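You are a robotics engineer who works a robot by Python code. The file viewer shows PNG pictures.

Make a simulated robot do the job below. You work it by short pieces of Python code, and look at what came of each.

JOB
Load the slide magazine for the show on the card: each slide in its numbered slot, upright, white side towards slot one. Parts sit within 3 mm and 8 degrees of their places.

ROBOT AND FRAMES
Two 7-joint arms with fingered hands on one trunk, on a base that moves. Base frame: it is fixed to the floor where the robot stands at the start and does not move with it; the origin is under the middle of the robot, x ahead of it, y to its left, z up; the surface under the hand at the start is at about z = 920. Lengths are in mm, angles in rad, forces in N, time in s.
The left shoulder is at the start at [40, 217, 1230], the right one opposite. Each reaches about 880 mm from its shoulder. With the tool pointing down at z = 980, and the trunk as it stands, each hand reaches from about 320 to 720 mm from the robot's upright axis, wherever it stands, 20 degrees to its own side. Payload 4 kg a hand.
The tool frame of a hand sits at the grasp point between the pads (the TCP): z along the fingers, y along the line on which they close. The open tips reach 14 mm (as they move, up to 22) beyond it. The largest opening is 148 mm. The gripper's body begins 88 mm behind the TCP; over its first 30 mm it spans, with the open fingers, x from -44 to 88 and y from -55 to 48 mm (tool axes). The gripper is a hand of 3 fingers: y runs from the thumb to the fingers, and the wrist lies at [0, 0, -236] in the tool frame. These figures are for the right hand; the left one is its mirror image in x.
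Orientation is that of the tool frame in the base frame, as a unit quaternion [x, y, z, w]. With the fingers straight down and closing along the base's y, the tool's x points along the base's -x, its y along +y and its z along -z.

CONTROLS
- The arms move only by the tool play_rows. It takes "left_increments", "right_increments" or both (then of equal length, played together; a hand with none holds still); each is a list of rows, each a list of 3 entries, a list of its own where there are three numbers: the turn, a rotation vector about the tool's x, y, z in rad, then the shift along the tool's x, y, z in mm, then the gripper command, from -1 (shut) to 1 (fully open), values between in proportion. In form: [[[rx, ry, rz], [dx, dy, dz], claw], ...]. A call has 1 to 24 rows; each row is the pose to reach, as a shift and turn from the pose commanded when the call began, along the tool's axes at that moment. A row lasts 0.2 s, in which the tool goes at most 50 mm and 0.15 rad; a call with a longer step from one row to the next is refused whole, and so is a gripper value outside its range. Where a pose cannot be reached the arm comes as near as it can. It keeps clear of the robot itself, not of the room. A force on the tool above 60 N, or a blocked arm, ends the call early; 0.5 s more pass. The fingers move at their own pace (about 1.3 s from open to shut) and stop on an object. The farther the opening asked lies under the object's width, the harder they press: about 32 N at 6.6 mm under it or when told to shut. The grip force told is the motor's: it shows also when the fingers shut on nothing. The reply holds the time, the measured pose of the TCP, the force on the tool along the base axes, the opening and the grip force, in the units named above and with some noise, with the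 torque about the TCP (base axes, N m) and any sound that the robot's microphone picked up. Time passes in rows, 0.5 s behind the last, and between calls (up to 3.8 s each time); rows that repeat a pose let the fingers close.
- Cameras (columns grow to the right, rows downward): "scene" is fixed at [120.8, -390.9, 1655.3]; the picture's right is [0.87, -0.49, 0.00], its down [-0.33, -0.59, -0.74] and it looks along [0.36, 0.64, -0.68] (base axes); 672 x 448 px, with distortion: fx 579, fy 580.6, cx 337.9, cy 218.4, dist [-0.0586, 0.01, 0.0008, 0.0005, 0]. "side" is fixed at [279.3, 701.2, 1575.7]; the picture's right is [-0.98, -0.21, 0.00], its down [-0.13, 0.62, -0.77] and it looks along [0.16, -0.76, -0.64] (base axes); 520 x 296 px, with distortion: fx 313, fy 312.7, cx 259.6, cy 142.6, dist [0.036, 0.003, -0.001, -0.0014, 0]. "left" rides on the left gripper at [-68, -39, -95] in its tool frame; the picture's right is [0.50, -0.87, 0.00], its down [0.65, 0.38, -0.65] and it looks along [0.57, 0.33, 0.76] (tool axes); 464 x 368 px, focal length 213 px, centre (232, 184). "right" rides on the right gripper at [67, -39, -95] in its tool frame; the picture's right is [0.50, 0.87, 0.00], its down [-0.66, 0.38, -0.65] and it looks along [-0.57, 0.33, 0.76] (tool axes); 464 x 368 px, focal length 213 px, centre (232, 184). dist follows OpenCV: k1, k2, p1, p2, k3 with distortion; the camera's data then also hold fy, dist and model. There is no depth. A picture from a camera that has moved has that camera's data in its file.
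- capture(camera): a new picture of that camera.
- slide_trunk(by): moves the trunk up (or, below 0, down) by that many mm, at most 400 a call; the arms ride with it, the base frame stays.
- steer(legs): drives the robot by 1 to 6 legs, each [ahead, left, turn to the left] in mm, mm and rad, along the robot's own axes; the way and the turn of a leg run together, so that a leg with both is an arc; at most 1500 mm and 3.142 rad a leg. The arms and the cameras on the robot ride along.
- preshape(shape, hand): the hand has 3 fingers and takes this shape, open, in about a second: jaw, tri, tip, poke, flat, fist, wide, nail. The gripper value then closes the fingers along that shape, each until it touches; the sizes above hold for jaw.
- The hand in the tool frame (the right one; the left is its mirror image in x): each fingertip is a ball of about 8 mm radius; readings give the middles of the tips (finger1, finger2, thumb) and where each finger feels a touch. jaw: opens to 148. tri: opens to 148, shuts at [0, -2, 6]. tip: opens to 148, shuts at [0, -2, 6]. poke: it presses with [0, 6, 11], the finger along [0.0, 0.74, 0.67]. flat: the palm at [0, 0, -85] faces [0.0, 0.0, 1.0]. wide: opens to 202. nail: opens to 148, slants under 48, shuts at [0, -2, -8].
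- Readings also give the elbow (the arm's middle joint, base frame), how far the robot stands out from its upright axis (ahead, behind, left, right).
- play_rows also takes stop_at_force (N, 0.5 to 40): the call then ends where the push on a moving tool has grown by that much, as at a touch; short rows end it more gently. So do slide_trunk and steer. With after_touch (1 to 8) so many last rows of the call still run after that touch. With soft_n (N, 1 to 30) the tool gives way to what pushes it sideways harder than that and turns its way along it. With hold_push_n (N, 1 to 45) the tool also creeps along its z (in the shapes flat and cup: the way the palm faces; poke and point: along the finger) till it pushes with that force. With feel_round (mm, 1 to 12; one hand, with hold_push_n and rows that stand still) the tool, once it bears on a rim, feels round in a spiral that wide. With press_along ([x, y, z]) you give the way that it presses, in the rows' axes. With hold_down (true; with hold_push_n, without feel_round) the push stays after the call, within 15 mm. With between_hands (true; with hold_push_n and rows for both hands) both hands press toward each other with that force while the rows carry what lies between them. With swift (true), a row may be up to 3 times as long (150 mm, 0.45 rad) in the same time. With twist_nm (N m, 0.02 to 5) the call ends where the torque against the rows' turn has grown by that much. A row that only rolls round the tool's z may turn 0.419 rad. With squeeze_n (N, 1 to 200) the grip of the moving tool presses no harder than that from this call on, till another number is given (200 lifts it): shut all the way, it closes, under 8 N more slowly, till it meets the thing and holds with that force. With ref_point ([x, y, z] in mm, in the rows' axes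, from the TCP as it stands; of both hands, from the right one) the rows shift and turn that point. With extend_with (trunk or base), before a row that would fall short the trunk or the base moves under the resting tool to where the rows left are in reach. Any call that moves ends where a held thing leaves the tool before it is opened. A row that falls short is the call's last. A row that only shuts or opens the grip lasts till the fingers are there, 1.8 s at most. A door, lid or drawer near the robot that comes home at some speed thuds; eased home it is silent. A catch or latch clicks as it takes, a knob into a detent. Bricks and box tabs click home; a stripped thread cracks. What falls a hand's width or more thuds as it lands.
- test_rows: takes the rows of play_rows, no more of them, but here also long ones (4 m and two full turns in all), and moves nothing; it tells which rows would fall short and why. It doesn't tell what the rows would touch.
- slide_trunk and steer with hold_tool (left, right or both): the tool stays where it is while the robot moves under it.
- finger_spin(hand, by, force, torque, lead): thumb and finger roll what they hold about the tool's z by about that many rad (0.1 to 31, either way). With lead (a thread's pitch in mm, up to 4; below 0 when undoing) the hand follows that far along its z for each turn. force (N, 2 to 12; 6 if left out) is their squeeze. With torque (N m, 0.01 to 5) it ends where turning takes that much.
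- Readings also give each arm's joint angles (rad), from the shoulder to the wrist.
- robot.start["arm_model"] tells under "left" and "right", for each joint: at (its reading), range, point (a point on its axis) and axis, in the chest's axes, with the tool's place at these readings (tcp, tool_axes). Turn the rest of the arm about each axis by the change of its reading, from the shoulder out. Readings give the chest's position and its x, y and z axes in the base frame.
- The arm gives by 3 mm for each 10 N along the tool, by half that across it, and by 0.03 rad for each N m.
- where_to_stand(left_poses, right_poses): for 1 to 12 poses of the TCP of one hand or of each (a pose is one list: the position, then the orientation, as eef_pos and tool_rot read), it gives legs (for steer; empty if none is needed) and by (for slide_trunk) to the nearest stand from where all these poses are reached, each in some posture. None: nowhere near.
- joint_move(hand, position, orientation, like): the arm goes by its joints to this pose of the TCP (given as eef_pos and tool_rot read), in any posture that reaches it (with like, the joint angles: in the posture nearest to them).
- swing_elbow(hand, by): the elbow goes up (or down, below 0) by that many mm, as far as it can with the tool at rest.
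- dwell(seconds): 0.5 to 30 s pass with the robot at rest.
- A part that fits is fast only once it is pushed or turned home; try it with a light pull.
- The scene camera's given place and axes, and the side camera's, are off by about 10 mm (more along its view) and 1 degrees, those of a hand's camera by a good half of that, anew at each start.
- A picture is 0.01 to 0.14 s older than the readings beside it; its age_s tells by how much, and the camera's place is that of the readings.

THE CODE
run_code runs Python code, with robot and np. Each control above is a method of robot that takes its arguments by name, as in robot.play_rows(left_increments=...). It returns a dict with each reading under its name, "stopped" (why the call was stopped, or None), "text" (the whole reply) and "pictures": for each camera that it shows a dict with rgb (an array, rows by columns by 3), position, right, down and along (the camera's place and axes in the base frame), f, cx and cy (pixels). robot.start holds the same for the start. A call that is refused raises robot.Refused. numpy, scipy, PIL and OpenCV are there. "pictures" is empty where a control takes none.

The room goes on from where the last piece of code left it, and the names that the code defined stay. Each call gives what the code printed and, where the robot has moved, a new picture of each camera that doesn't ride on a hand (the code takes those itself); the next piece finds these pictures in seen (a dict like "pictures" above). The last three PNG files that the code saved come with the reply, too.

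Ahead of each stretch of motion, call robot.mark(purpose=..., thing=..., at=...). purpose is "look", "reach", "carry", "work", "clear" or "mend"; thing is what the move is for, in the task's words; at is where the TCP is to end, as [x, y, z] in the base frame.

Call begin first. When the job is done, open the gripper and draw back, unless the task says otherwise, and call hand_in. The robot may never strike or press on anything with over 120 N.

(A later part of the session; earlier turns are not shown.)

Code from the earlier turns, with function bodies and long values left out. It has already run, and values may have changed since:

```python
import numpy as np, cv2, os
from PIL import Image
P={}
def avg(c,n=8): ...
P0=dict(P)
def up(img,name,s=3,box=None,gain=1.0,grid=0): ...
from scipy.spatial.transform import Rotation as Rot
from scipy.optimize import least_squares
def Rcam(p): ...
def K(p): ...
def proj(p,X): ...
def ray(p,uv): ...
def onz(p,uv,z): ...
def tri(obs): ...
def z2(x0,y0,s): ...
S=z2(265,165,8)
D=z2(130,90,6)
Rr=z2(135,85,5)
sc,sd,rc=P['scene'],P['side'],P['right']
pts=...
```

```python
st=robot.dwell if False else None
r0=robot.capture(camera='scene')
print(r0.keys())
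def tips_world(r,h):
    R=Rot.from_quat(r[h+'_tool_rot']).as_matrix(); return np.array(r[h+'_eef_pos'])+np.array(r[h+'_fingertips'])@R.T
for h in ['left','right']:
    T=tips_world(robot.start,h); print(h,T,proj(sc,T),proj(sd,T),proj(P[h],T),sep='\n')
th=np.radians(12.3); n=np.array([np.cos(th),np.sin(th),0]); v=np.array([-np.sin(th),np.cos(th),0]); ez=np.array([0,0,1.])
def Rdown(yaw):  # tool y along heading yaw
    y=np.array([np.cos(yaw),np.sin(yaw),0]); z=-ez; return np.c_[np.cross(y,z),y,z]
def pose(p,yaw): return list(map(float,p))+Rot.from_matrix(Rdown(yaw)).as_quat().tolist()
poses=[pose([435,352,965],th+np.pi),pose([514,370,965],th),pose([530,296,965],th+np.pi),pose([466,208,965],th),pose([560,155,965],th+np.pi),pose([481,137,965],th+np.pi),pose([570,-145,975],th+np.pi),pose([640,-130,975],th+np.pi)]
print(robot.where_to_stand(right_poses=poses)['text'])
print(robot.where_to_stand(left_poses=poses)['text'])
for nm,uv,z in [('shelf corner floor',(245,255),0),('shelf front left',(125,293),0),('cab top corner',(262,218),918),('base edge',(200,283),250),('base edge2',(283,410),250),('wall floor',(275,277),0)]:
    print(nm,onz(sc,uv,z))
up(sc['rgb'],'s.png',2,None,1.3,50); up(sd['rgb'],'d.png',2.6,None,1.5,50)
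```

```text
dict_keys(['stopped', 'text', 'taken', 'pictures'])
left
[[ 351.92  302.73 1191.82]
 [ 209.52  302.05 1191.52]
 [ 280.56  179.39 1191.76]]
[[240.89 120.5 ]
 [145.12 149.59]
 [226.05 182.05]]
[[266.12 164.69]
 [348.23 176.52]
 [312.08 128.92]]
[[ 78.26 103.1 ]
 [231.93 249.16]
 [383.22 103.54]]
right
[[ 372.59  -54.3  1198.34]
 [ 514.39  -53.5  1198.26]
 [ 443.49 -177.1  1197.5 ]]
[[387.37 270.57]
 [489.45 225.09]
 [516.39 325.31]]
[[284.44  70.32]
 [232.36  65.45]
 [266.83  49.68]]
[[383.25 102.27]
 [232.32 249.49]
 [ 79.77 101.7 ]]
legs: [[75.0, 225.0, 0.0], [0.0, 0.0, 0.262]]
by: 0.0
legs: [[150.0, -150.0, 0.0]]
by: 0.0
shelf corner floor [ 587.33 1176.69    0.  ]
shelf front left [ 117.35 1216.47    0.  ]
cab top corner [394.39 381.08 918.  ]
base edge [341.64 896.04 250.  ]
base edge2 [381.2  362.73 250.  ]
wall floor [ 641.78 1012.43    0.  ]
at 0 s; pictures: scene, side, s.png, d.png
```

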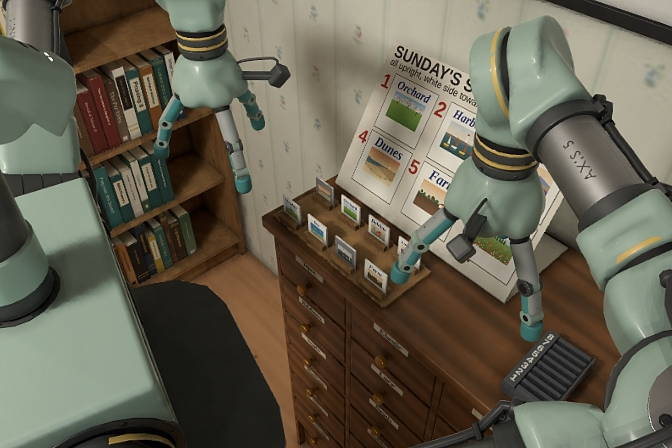

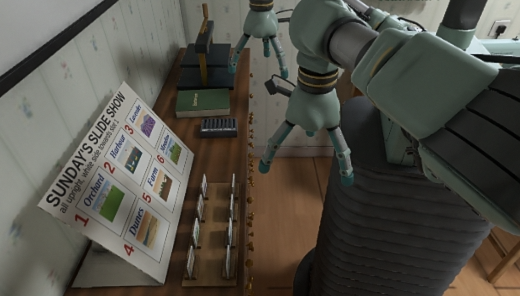

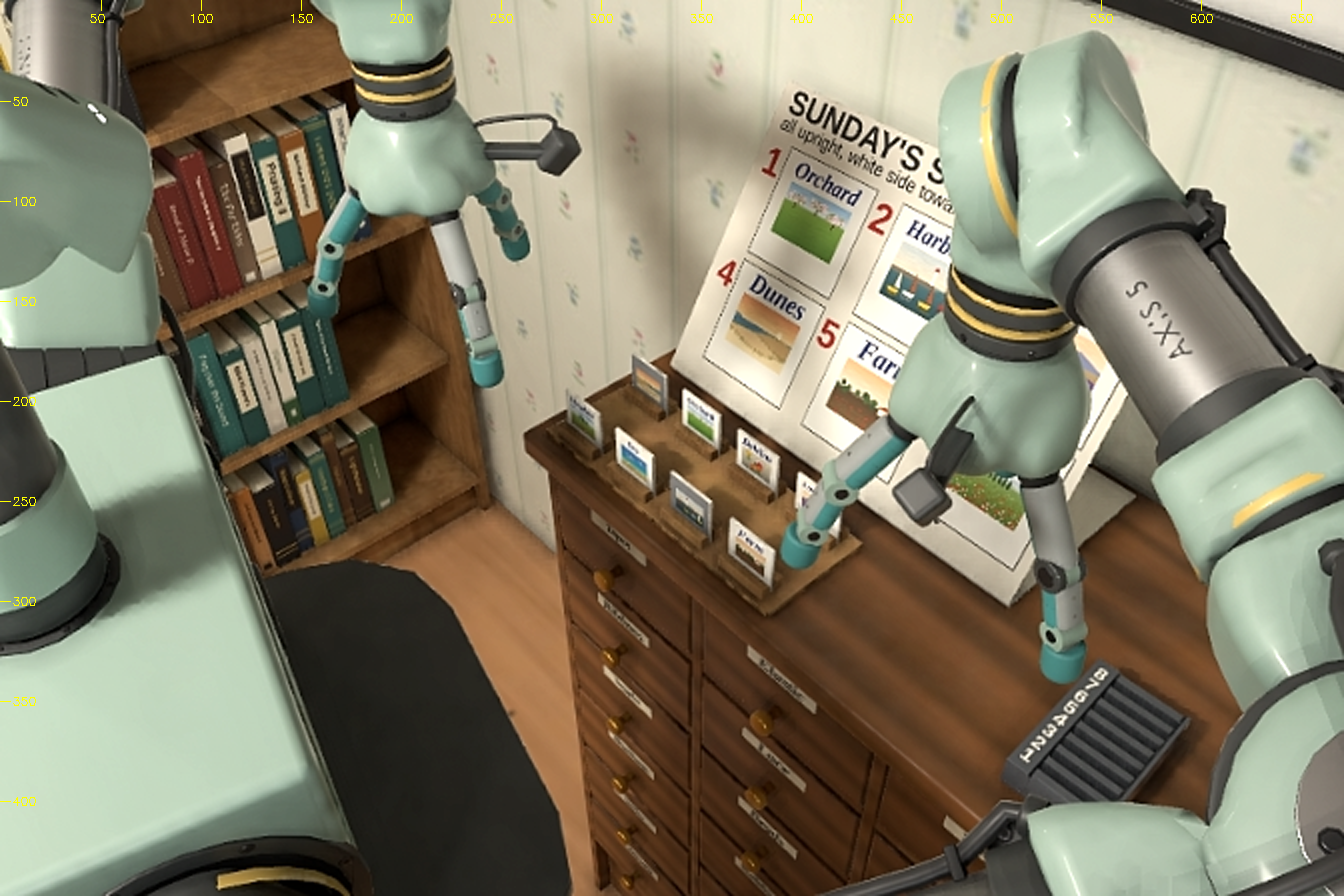

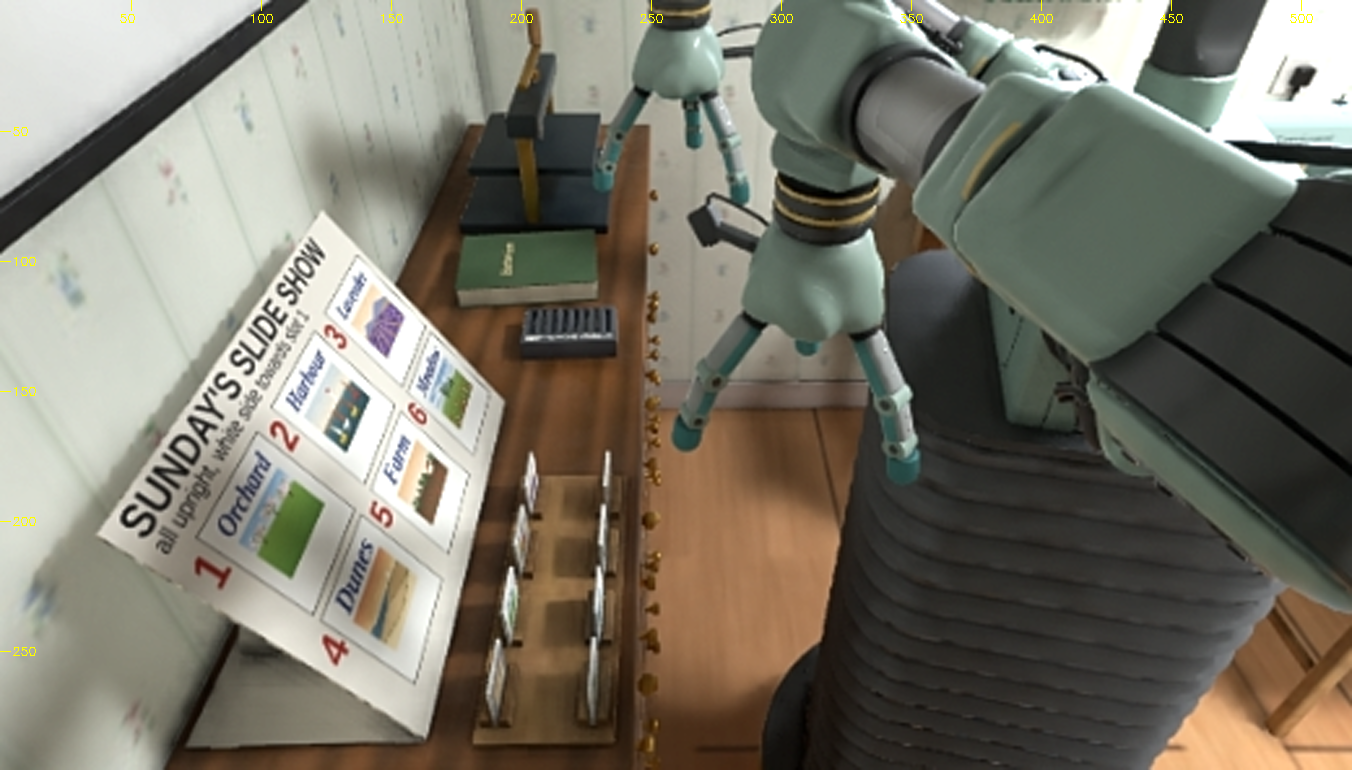

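```python
TL=tips_world(robot.start,'left');TR=tips_world(robot.start,'right')
known=[('scene',TL[0],(257,122.5)),('scene',TL[1],(161.3,150.5)),('scene',TL[2],(243,184.7)),('scene',TR[0],(399.8,273.5)),('scene',TR[2],(530.6,331)),
('side',TL[0],(263.8,166.2)),('side',TL[1],(347,179.3)),('side',TL[2],(309.7,131.5)),('side',TR[0],(284,73.5)),('side',TR[1],(231.5,68.8)),('side',TR[2],(266.5,53))]
nm={id(sc):'scene',id(sd):'side',id(rc):'right'}
obs={k:[(nm[id(p)],uv) for p,uv in o] for k,o in pts.items()}
S2=z2(490,320,10);D2=z2(190,108,16);R2=z2(140,90,12)
obs['mag_far_left']=[('scene',S2(603,95)),('side',D2(165,380)),('right',R2(578,953))]
obs['mag_far_right']=[('scene',S2(1055,392)),('side',D2(205,168)),('right',R2(116,865))]
obs['mag_near_left']=[('scene',S2(135,597)),('side',D2(760,368)),('right',R2(688,280))]
obs['mag_near_right']=[('side',D2(755,158)),('right',R2(123,143))]
obs['mag_near_left_bot']=[('scene',S2(105,695)),('side',D2(755,465)),('right',R2(700,208))]
def pert(p,x):
    q=dict(p);M=Rot.from_rotvec(x[3:6]).as_matrix()
    q['position']=p['position']+x[:3]
    for k in ['right','down','along']: q[k]=M@p[k]
    return q
cams=['scene','side','right'];names=list(obs)
def res(x):
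    C={c:pert(P0[c],x[6*i:6*i+6]) for i,c in enumerate(cams)};r=[]
    for i,c in enumerate(cams):
        s=.55 if c=='right' else 1
        r+=list(x[6*i:6*i+3]/(7*s))+list(x[6*i+3:6*i+6]/(.014*s))
    for c,X,uv in known: r+=list((proj(C[c],X)[0]-uv)/1.0)
    for j,k in enumerate(names):
        for c,uv in obs[k]: r+=list((proj(C[c],x[18+3*j:21+3*j])[0]-uv)/.5)
    # slide tops level
    zz=np.array([x[18+3*names.index(k)+2] for k in names if k[-3:] in('_tr','_tl') ])
    r+=list((zz-zz.mean())/.5)
    return np.array(r)
x0=np.r_[np.zeros(18),np.concatenate([tri([(P0[c],uv) for c,uv in obs[k]])[0] for k in names])]
s=least_squares(res,x0,x_scale='jac');print(s.cost,s.x[:18].reshape(3,6)*[1,1,1,57.3,57.3,57.3])
C0={c:pert(P0[c],s.x[6*i:6*i+6]) for i,c in enumerate(cams)}
XP={k:s.x[18+3*j:21+3*j] for j,k in enumerate(names)}
for k in names: print(k,XP[k],'uv',round(XP[k]@n,1),round(XP[k]@v,1))
for k,a,b in [('card_tl',(397,42),(97/2.6,535/2.6))]:
    X=tri([(C0['scene'],a),(C0['side'],b)]);print(k,X,X[0]@n)
print('base front',onz(C0['side'],(763/2.6,720/2.6),300),'col front',onz(C0['side'],(890/2.6,280/2.6),900))
for uv in [(262,218),(350,303),(490,420)]: 
    X=onz(C0['scene'],uv,915);print('edge',X,X@n,X@v)
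```

```text
22.43978853152851 [[-0.11 -0.18  3.01  0.37  0.48  1.39]
 [-3.57  2.24  0.8  -0.59  0.1   0.24]
 [-4.42  3.94  4.07  0.09  0.12  0.55]]
farm_tr [475.05 118.25 974.63] uv 489.3 14.3
farm_tl [462.03 166.43 974.71] uv 486.9 64.2
harb_tr [457.5  190.85 974.63] uv 487.7 89.0
bay_tr [440.96 262.7  974.62] uv 486.8 162.7
mead_tr [424.06 333.6  974.64] uv 485.4 235.6
dunes_tr [501.12 352.24 974.69] uv 564.7 237.4
orch_tr [517.94 280.22 974.68] uv 565.7 163.5
dahl_tr [534.3  208.12 974.67] uv 566.4 89.5
dahl_tl [522.46 256.2  974.7 ] uv 565.0 139.0
lav_tl [539.65 184.67 974.69] uv 566.6 65.5
lav_tr [552.3  138.03 974.98] uv 569.0 17.2
board_nr [460.22 102.7  922.62] uv 471.5 2.3
board_fr [573.97 131.39 918.4 ] uv 588.8 6.1
card_br [635.88  13.18 924.93] uv 624.1 -122.6
card_bl [540.95 420.57 924.01] uv 618.1 295.7
mag_far_left [645.33 -73.64 948.18] uv 614.8 -209.4
mag_far_right [ 663.85 -146.75  951.08] uv 617.3 -284.8
mag_near_left [ 527.13 -106.46  947.54] uv 492.3 -216.3
mag_near_right [ 548.03 -180.64  948.31] uv 497.0 -293.2
mag_near_left_bot [ 527.76 -106.99  921.56] uv 492.8 -217.0
card_tl (array([ 691.78,  451.85, 1176.32]), [[-0.2, 0.2], [-0.3, -0.2]]) 772.1596529431949
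base front [274.37   8.77 300.  ] col front [ 175.1  -405.59  900.  ]
edge [372.36 401.37 915.  ] 449.3151422044089 312.83406946533216
edge [419.13 139.49 915.  ] 439.22643665786336 47.000561914381464
edge [ 488.2  -135.49  915.  ] 448.1339911244311 -236.38438593042648
at 0 s; pictures: none, as the robot has not moved
```

```python
AM=robot.start['arm_model']['right']
at=np.array(AM['at']);rng=np.array(AM['range']);PT=np.array(AM['point']);AX=np.array(AM['axis']);AX/=np.linalg.norm(AX,axis=1)[:,None]
T0=np.array(AM['tool_axes']).T;tcp0=np.array(AM['tcp'])
def fk(q):
    R=np.eye(3);t=np.zeros(3);J=[]
    for i in range(7):
        J.append(R@PT[i]+t)
        Ri=Rot.from_rotvec(AX[i]*(q[i]-at[i])).as_matrix()
        t=t+R@(PT[i]-Ri@PT[i]);R=R@Ri
    return R@tcp0+t,R@T0,np.array(J)
def ik(p,R,q0,w=2.):
    def f(q):
        pp,RR,J=fk(q);return np.r_[pp-p,300*Rot.from_matrix(RR@R.T).as_rotvec(),w*(q-q0)]
    s=least_squares(f,np.clip(q0,rng[:,0]+.02,rng[:,1]-.02),bounds=(rng[:,0]+.01,rng[:,1]-.01));return s.x,np.linalg.norm(s.fun[:6])
th=np.radians(13.3); n=np.array([np.cos(th),np.sin(th),0]); v=np.array([-np.sin(th),np.cos(th),0])
SL={'Orchard':XP['orch_tr']+25*v,'Harbour':XP['harb_tr']+25*v,'Lavender':XP['lav_tl']-25*v,'Dunes':XP['dunes_tr']+25*v,'Farm':XP['farm_tr']+25*v,'Meadow':XP['mead_tr']+25*v}
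M0=(XP['mag_near_left']+XP['mag_near_right'])/2-6*v
def sim(bx,by,hd,dz,plan):
    Rz=Rot.from_euler('z',hd).as_matrix();c=np.array([bx,by,1229.6+dz])+Rz@[4.4,.9,0]
    q=at.copy();pc,Rc,_=fk(q);pw=Rz@pc+c;yw=np.pi/2+hd
    for nm_,p,yaw in plan:
        for a in np.linspace(0,1,7)[1:]:
            q,e=ik(Rz.T@(pw+(p-pw)*a-c),Rz.T@Rdown(yw+(yaw-yw)*a),q)
        pw=p;yw=yaw;print('%-9s'%nm_,q,round(e,1),'elbow',Rz@fk(q)[2][3]+c)
plan=[]
for i,k in enumerate(SL):
    y=th+np.pi
    plan+=[(k,SL[k],y+(np.pi if k in('Harbour','Dunes') else 0)),('slot',M0+n*(12+14*i)+35*ez,y)]
print(SL,M0)
sim(40,215,0.1,0,plan)
print()
plan2=[(a,b,c-(2*np.pi if a in('Harbour','Dunes') else 0)) for a,b,c in plan]
sim(40,215,0.1,0,plan2)
```

```text
{'Orchard': array([512.19, 304.55, 974.68]), 'Harbour': array([451.75, 215.18, 974.63]), 'Lavender': array([545.4 , 160.34, 974.69]), 'Dunes': array([495.36, 376.57, 974.69]), 'Farm': array([469.29, 142.58, 974.63]), 'Meadow': array([418.31, 357.92, 974.64])} [ 538.96 -149.39  947.92]
Orchard   [ 1.64  0.1  -1.74  1.53 -2.    1.69  0.77] 0.0 elbow [ 466.06   32.11 1252.13]
slot      [ 1.81  1.11 -1.96  1.7  -1.99  1.67 -0.08] 0.0 elbow [ 316.14 -291.58 1264.63]
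Harbour   [ 1.83  0.31 -1.97  1.98 -1.85  1.4  -2.07] 0.0 elbow [ 455.29  -44.95 1312.21]
slot      [ 1.79  1.08 -1.94  1.65 -1.98  1.67 -0.1 ] 0.0 elbow [ 326.79 -283.59 1264.12]
Lavender  [ 1.66  0.46 -1.78  1.71 -2.02  1.68  0.6 ] 0.0 elbow [ 452.26  -99.14 1256.12]
slot      [ 1.78  1.04 -1.93  1.59 -1.97  1.67 -0.12] 0.0 elbow [ 337.28 -275.08 1263.7 ]
Dunes     [ 1.74 -0.12 -1.9   1.35 -1.76  1.52 -2.32] 0.0 elbow [ 447.67  111.06 1283.07]
slot      [ 1.74  1.01 -1.87  1.53 -1.99  1.7  -0.15] 0.0 elbow [ 347.25 -266.94 1258.15]
Farm      [ 1.62  0.56 -1.71  2.04 -2.12  1.75  0.81] 0.0 elbow [ 441.08 -133.5  1243.13]
slot      [ 1.72  0.97 -1.86  1.46 -1.99  1.71 -0.18] 0.0 elbow [ 357.42 -257.48 1256.68]
Meadow    [ 1.57 -0.03 -1.64  1.69 -2.15  1.82  1.02] 0.0 elbow [ 459.27   82.14 1228.92]
slot      [ 1.7   0.93 -1.83  1.39 -1.99  1.72 -0.21] 0.0 elbow [ 367.42 -247.52 1254.21]

Orchard   [ 1.64  0.1  -1.74  1.53 -2.    1.69  0.77] 0.0 elbow [ 466.06   32.11 1252.13]
slot      [ 1.81  1.11 -1.96  1.7  -1.99  1.67 -0.08] 0.0 elbow [ 316.14 -291.58 1264.63]
Harbour   [ 1.21  0.31 -1.07  1.7  -2.85  2.72  2.99] 88.9 elbow [ 447.19  -48.21 1120.59]
slot      [ 1.46  1.1  -1.46  1.65 -2.25  1.95 -0.22] 0.0 elbow [ 324.45 -286.88 1213.19]
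Lavender  [ 1.42  0.47 -1.42  1.71 -2.38  2.06  0.4 ] 0.0 elbow [ 449.79 -101.1  1185.74]
slot      [ 1.47  1.06 -1.46  1.59 -2.26  1.95 -0.24] 0.0 elbow [ 335.03 -278.41 1212.85]
Dunes     [ 1.39 -0.32 -1.17  0.76 -2.85  2.43  2.99] 75.5 elbow [ 421.1   175.72 1181.69]
slot      [ 1.54  1.02 -1.57  1.53 -2.18  1.88 -0.23] 0.0 elbow [ 345.65 -269.76 1224.95]
Farm      [ 1.44  0.57 -1.47  2.04 -2.33  2.02  0.66] 0.0 elbow [ 438.68 -134.56 1191.68]
slot      [ 1.54  0.98 -1.57  1.46 -2.19  1.89 -0.26] 0.0 elbow [ 355.93 -260.19 1224.13]
Meadow    [ 1.42 -0.04 -1.47  1.69 -2.41  2.09  0.87] 0.0 elbow [ 455.77   82.56 1181.09]
slot      [ 1.53  0.95 -1.55  1.39 -2.2   1.89 -0.29] 0.0 elbow [ 366.08 -249.95 1222.61]
at 0 s; pictures: none, as the robot has not moved
```

```python
LOG=[]
def show(r,h='right'):
    print('stopped',r['stopped'],'| t',r.get('clock'),'| pos',r[h+'_eef_pos'],'rot',r[h+'_tool_rot'],'F',r[h+'_contact_force'],'M',r[h+'_moment'],'open',r[h+'_opening'],'grip',r[h+'_finger_force'])
    print('  tips',r[h+'_fingertips'],'q',r[h+'_joint angles'],'elbow',r[h+'_elbow'])
robot.mark(purpose='reach',thing='slide Orchard',at=[512,305,970])
r=robot.steer(legs=[[51,212,0.15]])
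print(r['text']);print(r['pictures'].keys())
P1={c:avg(c,6) for c in ['right','scene','side']}
print({k:v_ for k,v_ in P1['right'].items() if k!='rgb'})
print(P1['scene']['position'])
up(P1['right']['rgb'],'r.png',3,None,1.2,20)
```

```text
clock: 2.6
left_eef_pos: [276.8, 511.2, 1198.6]
left_tool_rot: [-0.071, 0.997, -0.001, 0.0]
left_contact_force: [0.8, -1.4, -0.5]
left_moment: [0.01, 0.02, 0.0]
left_opening: 148.0
left_finger_force: 0.1
left_shape: jaw
left_fingertips: [[-71.7, 41.3, 5.6], [70.7, 40.9, 5.9], [-0.1, -81.9, 5.9]]
left_joint angles: [-0.339, 2.185, 0.909, 2.34, -1.389, 1.785, -1.009]
left_elbow: [97.5, 728.9, 1439.3]
right_eef_pos: [488.2, 180.9, 1204.2]
right_tool_rot: [-0.071, 0.998, 0.0, -0.002]
right_contact_force: [0.5, 0.2, -1.2]
right_moment: [0.01, 0.0, 0.03]
right_opening: 148.0
right_finger_force: 0.2
right_shape: jaw
right_fingertips: [[70.9, 40.4, 5.6], [-70.9, 41.2, 5.4], [0.0, -82.4, 6.3]]
right_joint angles: [1.993, 0.457, -1.477, 1.735, -1.932, 2.22, 2.122]
right_elbow: [431.9, -84.5, 1371.7]
trunk travel left (down, up): [-400.0, 106.0]
robot x, y, heading: [34.9, 216.2, 0.136]
stands out: [525.0, 276.0, 576.0, 415.0]
chest position: [40.1, 214.7, 1228.5]
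chest axes: [[0.9901, 0.1404, -0.0035], [-0.1404, 0.9901, 0.0001], [0.0034, 0.0004, 1.0]]
dict_keys([])
{'position': array([ 427. ,  131.9, 1298.6]), 'right': array([-0.62,  0.79,  0.  ]), 'down': array([0.6 , 0.47, 0.65]), 'along': array([ 0.51,  0.4 , -0.76]), 'f': 213.2, 'cx': 232.0, 'cy': 184.0, 'age_s': 0.05}
[ 120.8 -390.9 1655.3]
at 3 s; pictures: scene, side, r.png
```

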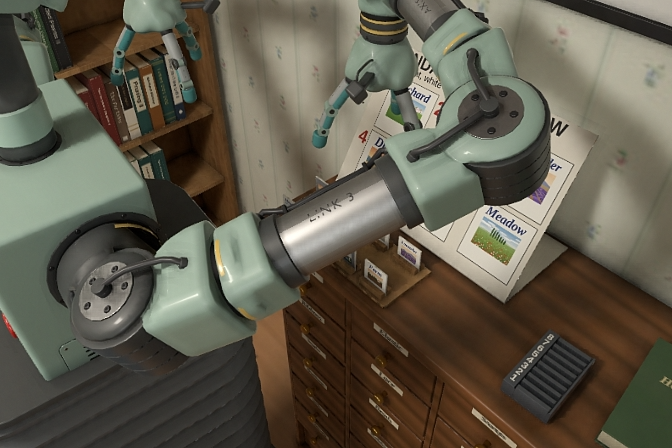

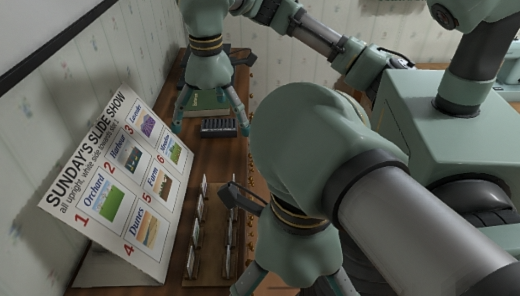

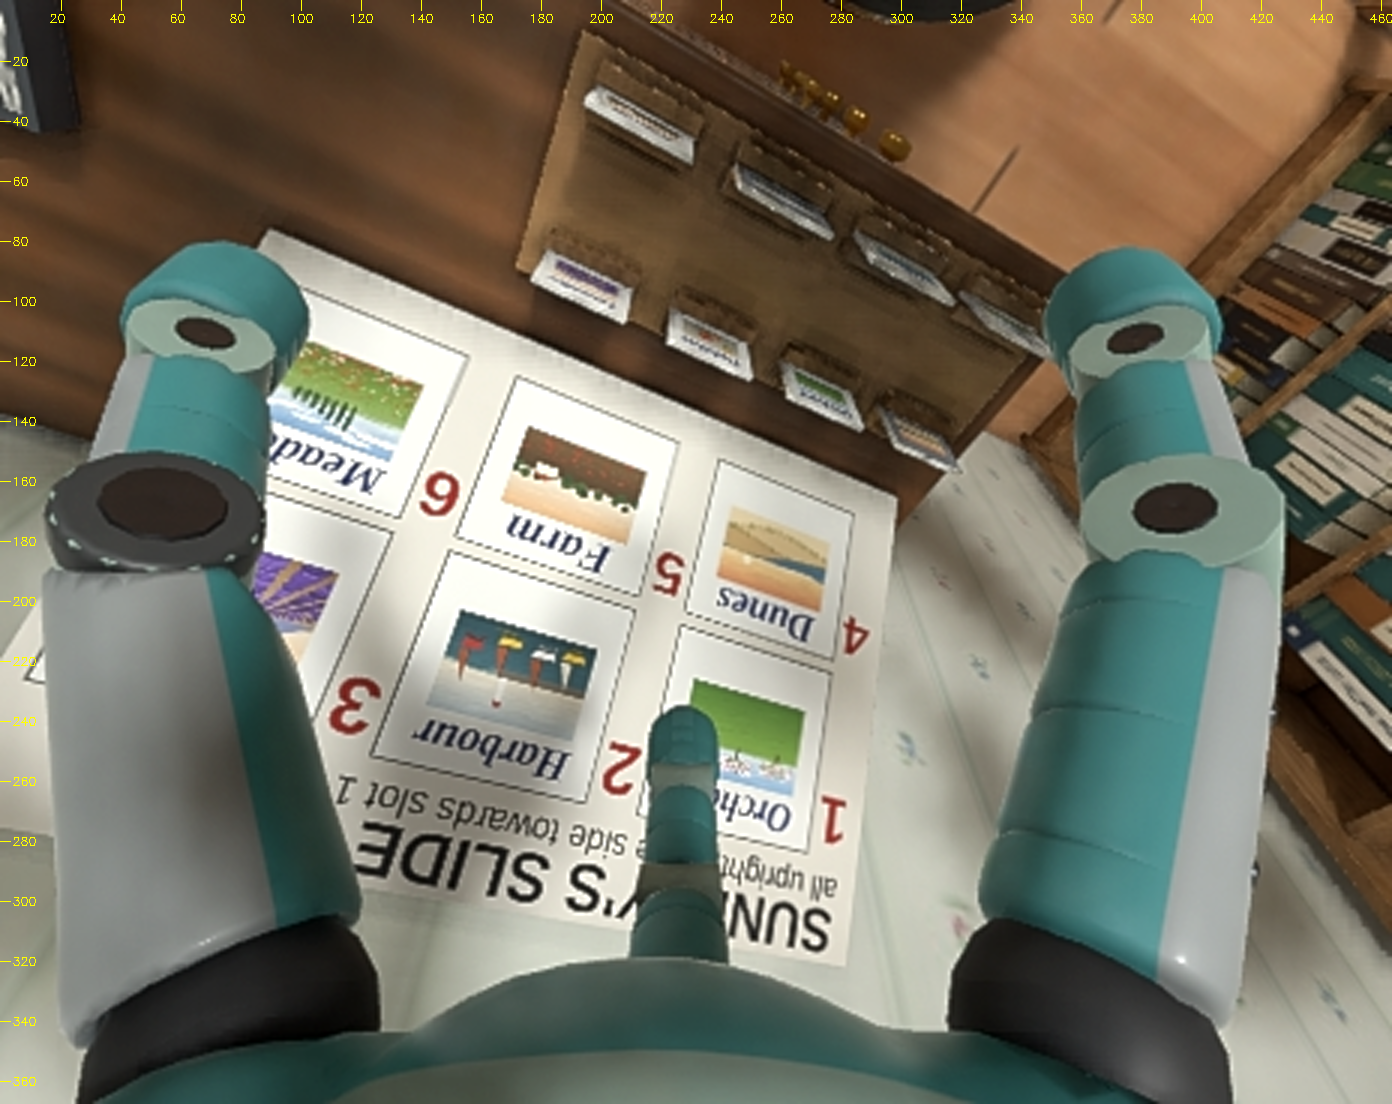

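```python
L=[robot.capture(camera='right')['pictures']['right'] for i in range(10)]
print(np.array([np.r_[l['position'],l['along']*1000,l['right']*1000] for l in L]))
p=robot.start['pictures']; print(p.keys())
def tool_of(r): return np.array(r['right_eef_pos'],float),Rot.from_quat(r['right_tool_rot']).as_matrix()
for rr,pp in [(robot.start,P0['right']),(r,P1['right'])]:
    p_,R_=tool_of(rr); print(R_.T@(pp['position']-p_)); print((Rcam(pp)@R_*1000))
print(r['right_tool_rot'], type(r['right_tool_rot']))
up(P1['scene']['rgb'],'s.png',10,(490,320,610,430),1.8,10)
up(P1['scene']['rgb'],'s2.png',10,(340,215,440,315),1.3,10)
up(P1['right']['rgb'],'r.png',7,(165,0,360,170),1.3,10)
```

```text
[[ 427.   131.9 1298.6  512.8  402.8 -758.1 -615.6  788.1    2.4]
 [ 427.   131.9 1298.6  512.8  402.8 -758.1 -615.6  788.1    2.4]
 [ 427.   131.9 1298.6  512.8  402.8 -758.1 -615.6  788.1    2.4]
 [ 427.   131.9 1298.6  512.8  402.8 -758.1 -615.6  788.1    2.4]
 [ 427.   131.9 1298.6  512.8  402.8 -758.1 -615.6  788.1    2.4]
 [ 427.   131.9 1298.6  512.8  402.8 -758.1 -615.6  788.1    2.4]
 [ 427.   131.9 1298.6  512.8  402.8 -758.1 -615.6  788.1    2.4]
 [ 427.   131.9 1298.6  512.8  402.8 -758.1 -615.6  788.1    2.4]
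 [ 427.   131.9 1298.6  512.8  402.8 -758.1 -615.6  788.1    2.4]
 [ 427.   131.9 1298.6  512.8  402.8 -758.1 -615.6  788.1    2.4]]
dict_keys(['scene', 'right', 'left', 'side'])
[ 66.89 -38.9  -94.47]
[[ 500.45  865.76   -1.19]
 [-655.24  377.86 -654.13]
 [-565.87  328.14  756.38]]
[ 67.9  -39.82 -94.14]
[[ 497.79  867.3    -0.16]
 [-655.68  376.22 -654.63]
 [-567.7   325.97  755.95]]
[-0.071, 0.998, 0.0, -0.002] <class 'list'>
at 3 s; pictures: s.png, s2.png, r.png
```

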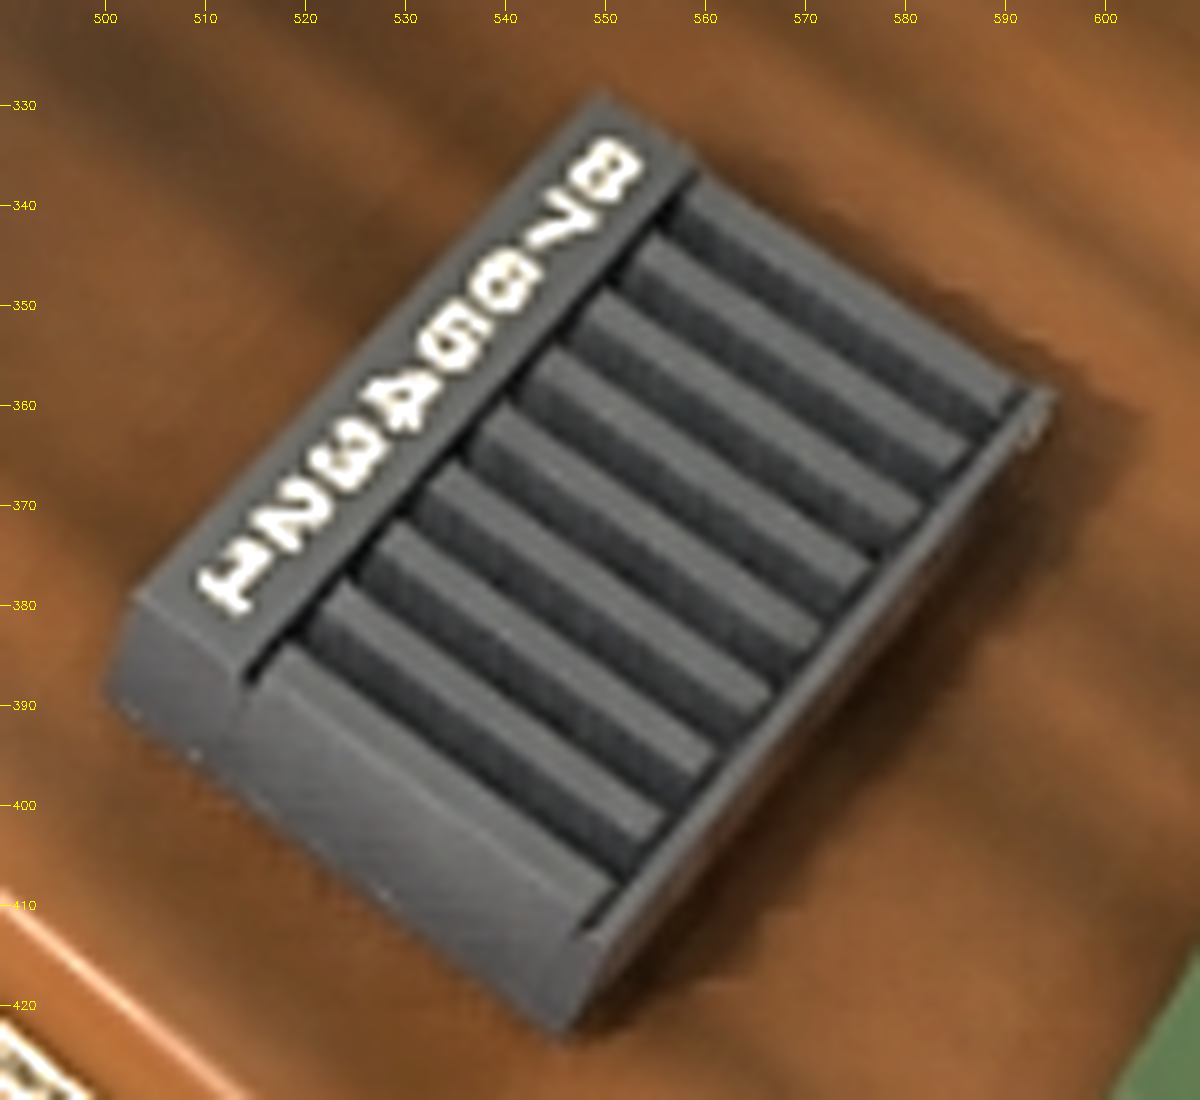

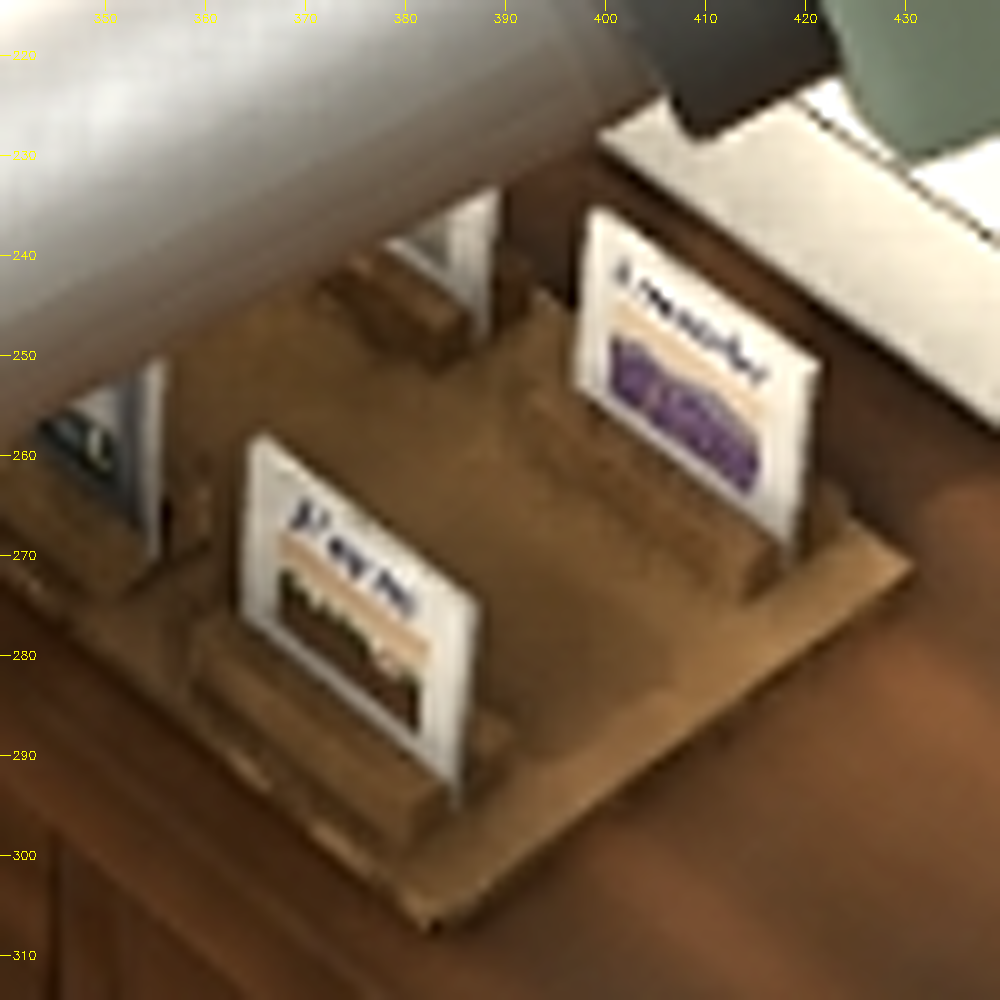

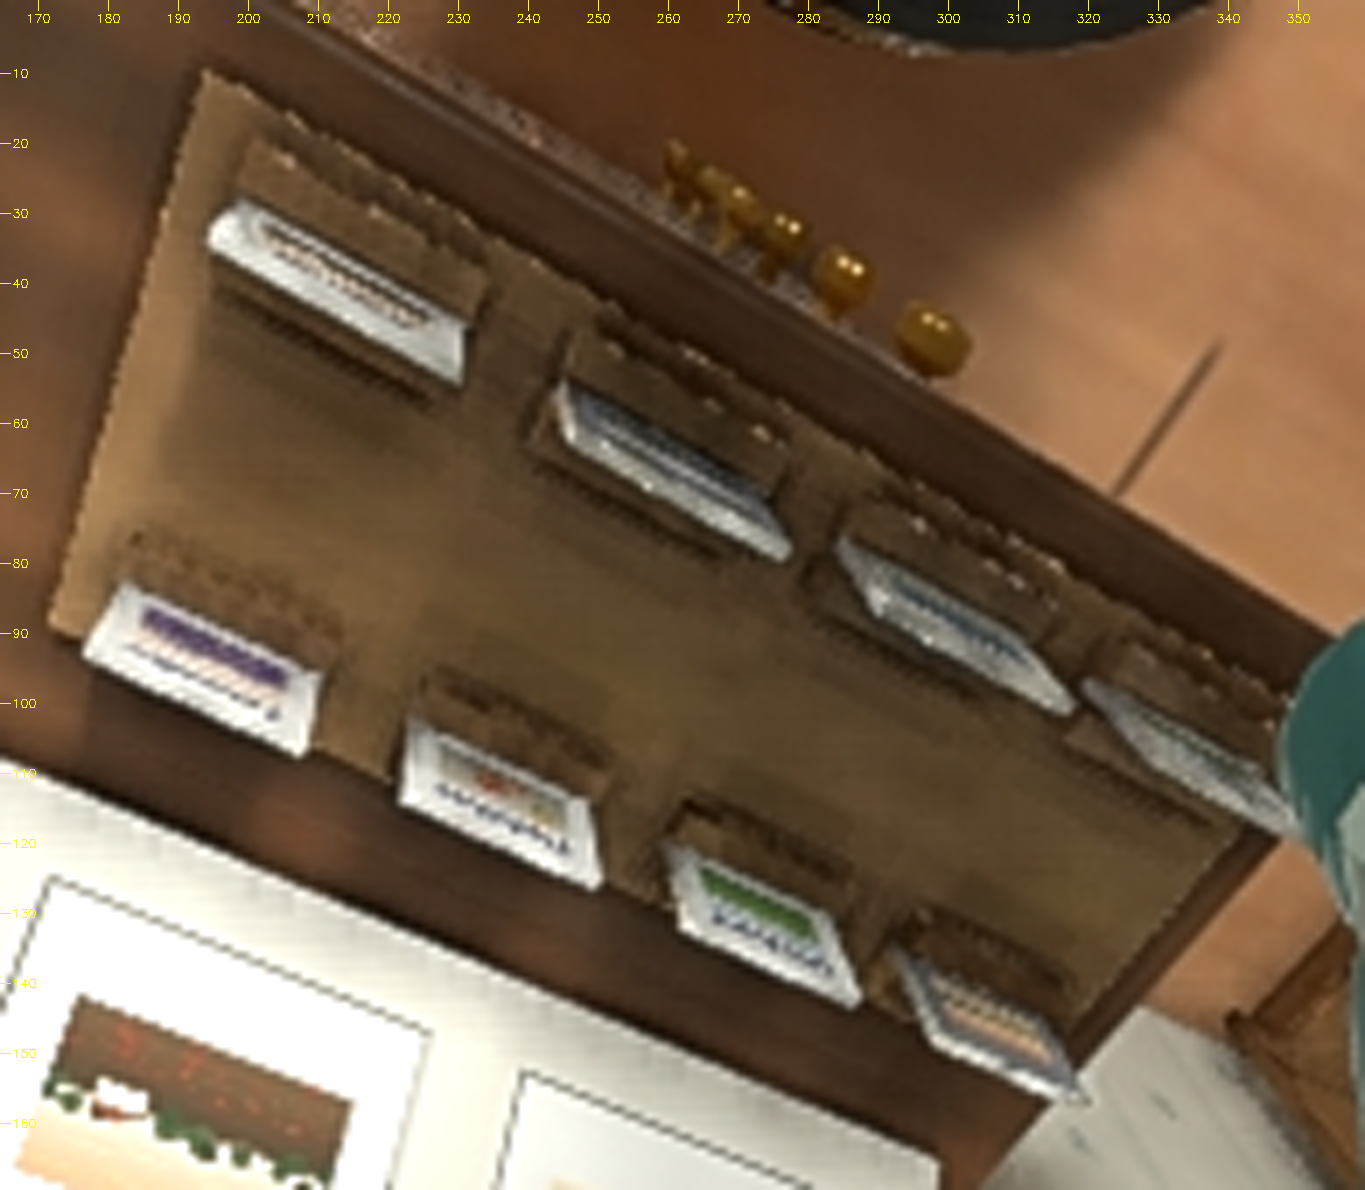

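```python
from scipy.interpolate import CubicSpline, PchipInterpolator
ca,sa=np.cos(np.radians(30)),np.sin(np.radians(30));hz=0.6545;vz=np.sqrt(1-hz**2)
Mc=np.array([[sa,ca,0],[-vz*ca,vz*sa,-hz],[-hz*ca,hz*sa,vz]]);cm=np.array([67.4,-38.9,-94.6])
def tool_from_cam(p):
    R=Rcam(p).T@Mc;return p['position']-R@cm,R
def yaw_of(R): return np.arctan2(R[1,1],R[0,1])
def now():
    return tool_from_cam(robot.capture(camera='right')['pictures']['right'])
def claw(o): return float(np.clip(o/74.-1,-1,1))
CL=[1.0];READ=[]
def play(poses,claws,start=None,**kw):
    p0,R0=start if start is not None else now()
    rows=[]
    for (p,R),c in zip(poses,claws):
        rows.append([Rot.from_matrix(R0.T@R).as_rotvec().tolist(),(R0.T@(np.array(p)-p0)).tolist(),float(c)])
    r=robot.play_rows(right_increments=rows,**kw);CL[0]=claws[-1];READ.append(r);show(r)
    for k in r:
        if 'sound' in k or 'heard' in k: print(k,r[k])
    return r
def bez(ctrl,t):
    c=[np.array(x,float) for x in ctrl]
    while len(c)>1: c=[a*(1-t)+b*t for a,b in zip(c[:-1],c[1:])]
    return c[0]
def ease(N,a=0.3):
    t=(np.arange(N)+.5)/N;w=np.minimum(1,np.minimum(t,1-t)/a+.12);return np.cumsum(w)/w.sum()
def sweep(ctrl,yaw1,open1=None,yaw0=None,N=None,vmax=42,wmax=.145,ys=(0,1),cs=(0,1),dry=False,Rend=None,**kw):
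    p0,R0=now();y0=yaw_of(R0)
    if yaw0 is not None: y0=yaw0+(y0-yaw0+np.pi)%(2*np.pi)-np.pi
    else: y0=yaw1+(y0-yaw1+np.pi)%(2*np.pi)-np.pi
    C=[p0]+[np.array(c,float) for c in ctrl]
    tt=np.linspace(0,1,200);B=np.array([bez(C,t) for t in tt]);sl=np.r_[0,np.cumsum(np.linalg.norm(np.diff(B,axis=0),axis=1))]
    c0=CL[0];c1=c0 if open1 is None else claw(open1)
    E0=Rot.from_matrix(Rdown(y0).T@R0).as_rotvec();E1=np.zeros(3) if Rend is None else Rot.from_matrix(Rdown(yaw1).T@Rend).as_rotvec()
    for NN in ([N] if N else range(2,25)):
        s=ease(NN,.3 if abs(yaw1-y0)<2 else .12);ps=np.array([[np.interp(a*sl[-1],sl,B[:,k]) for k in range(3)] for a in s])
        f=np.clip((s-ys[0])/(ys[1]-ys[0]),0,1);yw=y0+(yaw1-y0)*f
        if np.linalg.norm(np.diff(np.r_[[p0],ps],axis=0),axis=1).max()<=vmax and np.abs(np.diff(np.r_[y0,yw])).max()<=wmax: break
    cl=c0+(c1-c0)*np.clip((s-cs[0])/(cs[1]-cs[0]),0,1)
    poses=[(p,Rdown(y)@Rot.from_rotvec(E0*(1-a)+E1*a).as_matrix()) for p,y,a in zip(ps,yw,s)]
    if dry:
        print(NN,np.c_[ps,np.degrees(yw),cl]);
        rows=[[Rot.from_matrix(R0.T@R).as_rotvec().tolist(),(R0.T@(p-p0)).tolist(),float(c)] for (p,R),c in zip(poses,cl)]
        print(robot.test_rows(right_increments=rows)['text']);return
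    return play(poses,list(cl),start=(p0,R0),**kw)
V={'v0':P0['right'],'v1':P1['right']};TIPS={'v0':robot.start['right_fingertips'],'v1':robot.start['right_fingertips']}
def look(name,nn=6):
    V[name]=avg('right',nn);TIPS[name]=READ[-1]['right_fingertips'];p,R=tool_from_cam(V[name])
    print(name,'tool',p,'yaw',round(np.degrees(yaw_of(R)),2),'z-axis',R[:,2]*1000);return V[name]
YA=th+np.pi;YB=th
robot.mark(purpose='reach',thing='slide Orchard',at=[512,305,975])
r=sweep([[500,245,1105]],np.radians(147),open1=85)
look('v2');up(V['v2']['rgb'],'r.png',3,None,1.2,20)
```

```text
stopped None | t 5.6 | pos [497.0, 246.5, 1105.5] rot [-0.478, 0.878, -0.001, -0.002] F [-0.3, 0.4, -0.4] M [0.01, -0.01, -0.01] open 84.7 grip 0.1
  tips [[44.3, 25.3, 5.8], [-43.5, 24.8, 6.5], [0.4, -49.6, 6.1]] q [1.843, 0.316, -1.578, 1.719, -1.95, 1.965, 1.48] elbow [457.2, -34.2, 1325.5]
v2 tool [ 498.28  246.3  1105.82] yaw 146.99 z-axis [  -2.28   -2.25 -999.99]
at 6 s; pictures: scene, side, r.png
```

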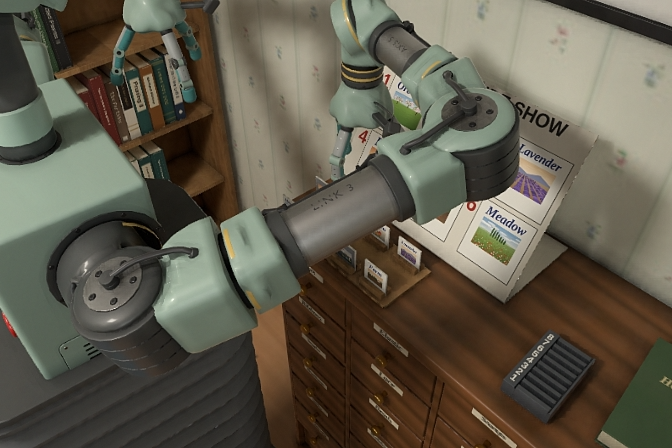

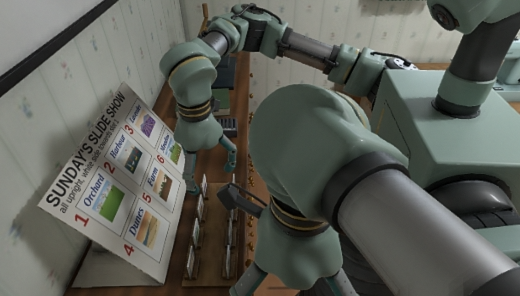

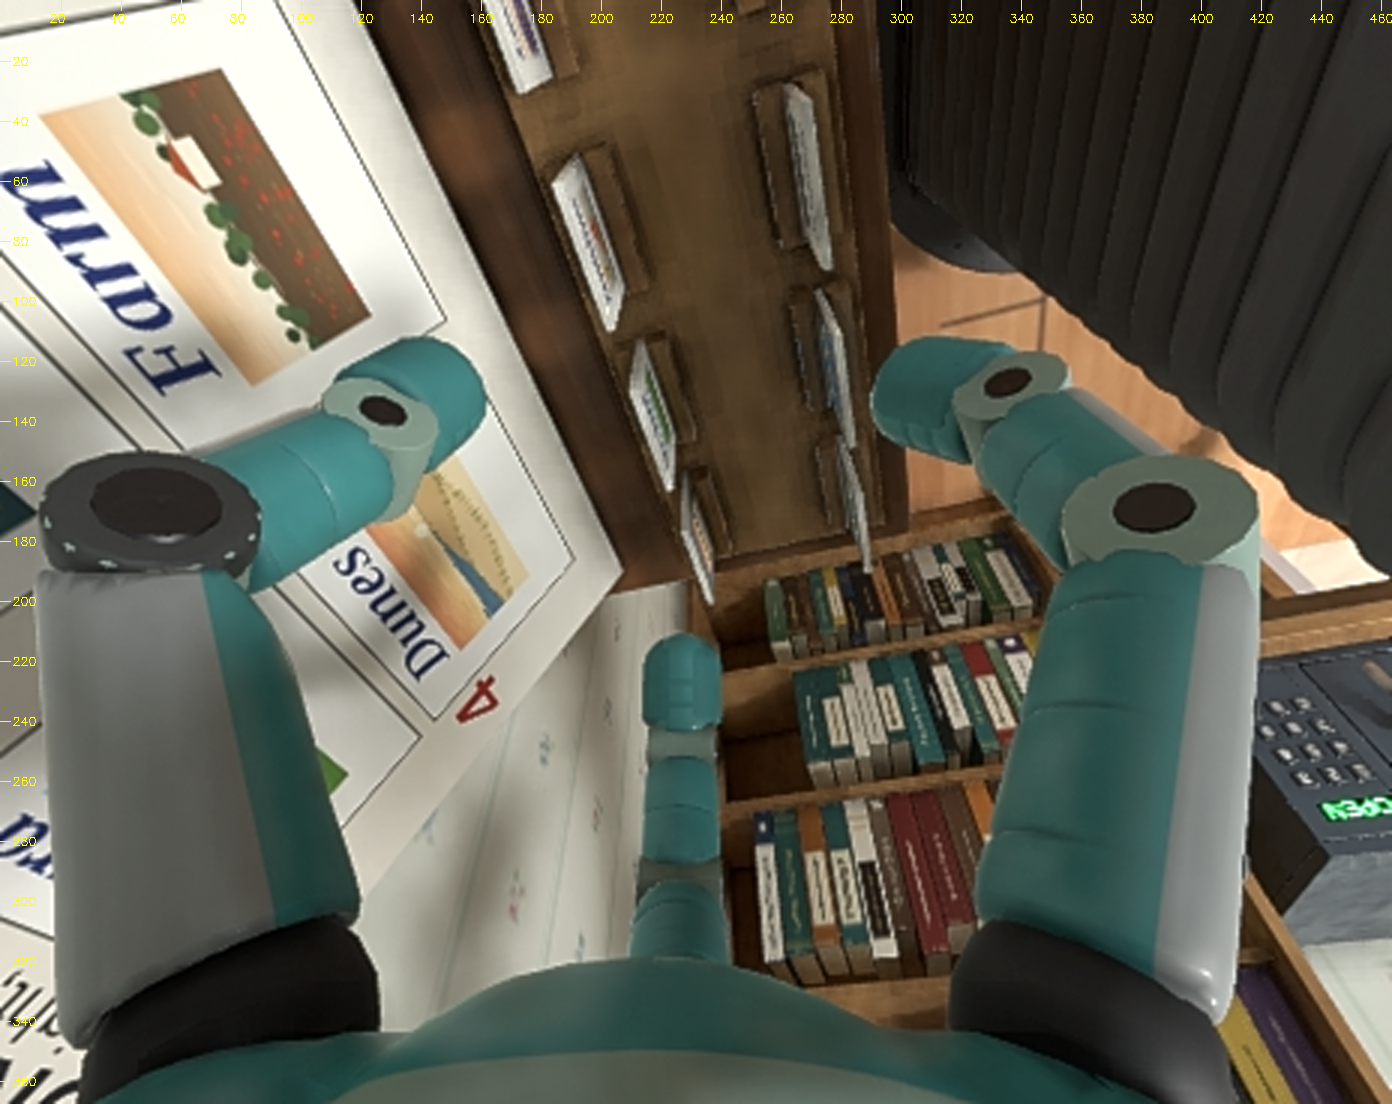

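```python
g=SL['Orchard']-3.5*n; 
r=sweep([[g[0],g[1],1060],[g[0],g[1],1012]],YA,open1=48)
look('v3');up(V['v3']['rgb'],'r.png',3,None,1.2,20)
```

```text
stopped None | t 7.6 | pos [507.6, 303.5, 1011.4] rot [0.784, -0.621, 0.001, -0.002] F [-0.4, -0.5, 0.0] M [0.01, -0.01, -0.01] open 47.1 grip 0.1
  tips [[27.7, 15.3, 6.0], [-26.7, 16.0, 6.1], [0.4, -30.3, 5.9]] q [1.716, 0.166, -1.712, 1.597, -1.97, 1.738, 0.789] elbow [469.3, 28.7, 1276.7]
v3 tool [ 508.84  302.99 1010.99] yaw -166.87 z-axis [   3.5     3.04 -999.99]
at 8 s; pictures: scene, side, r.png
```

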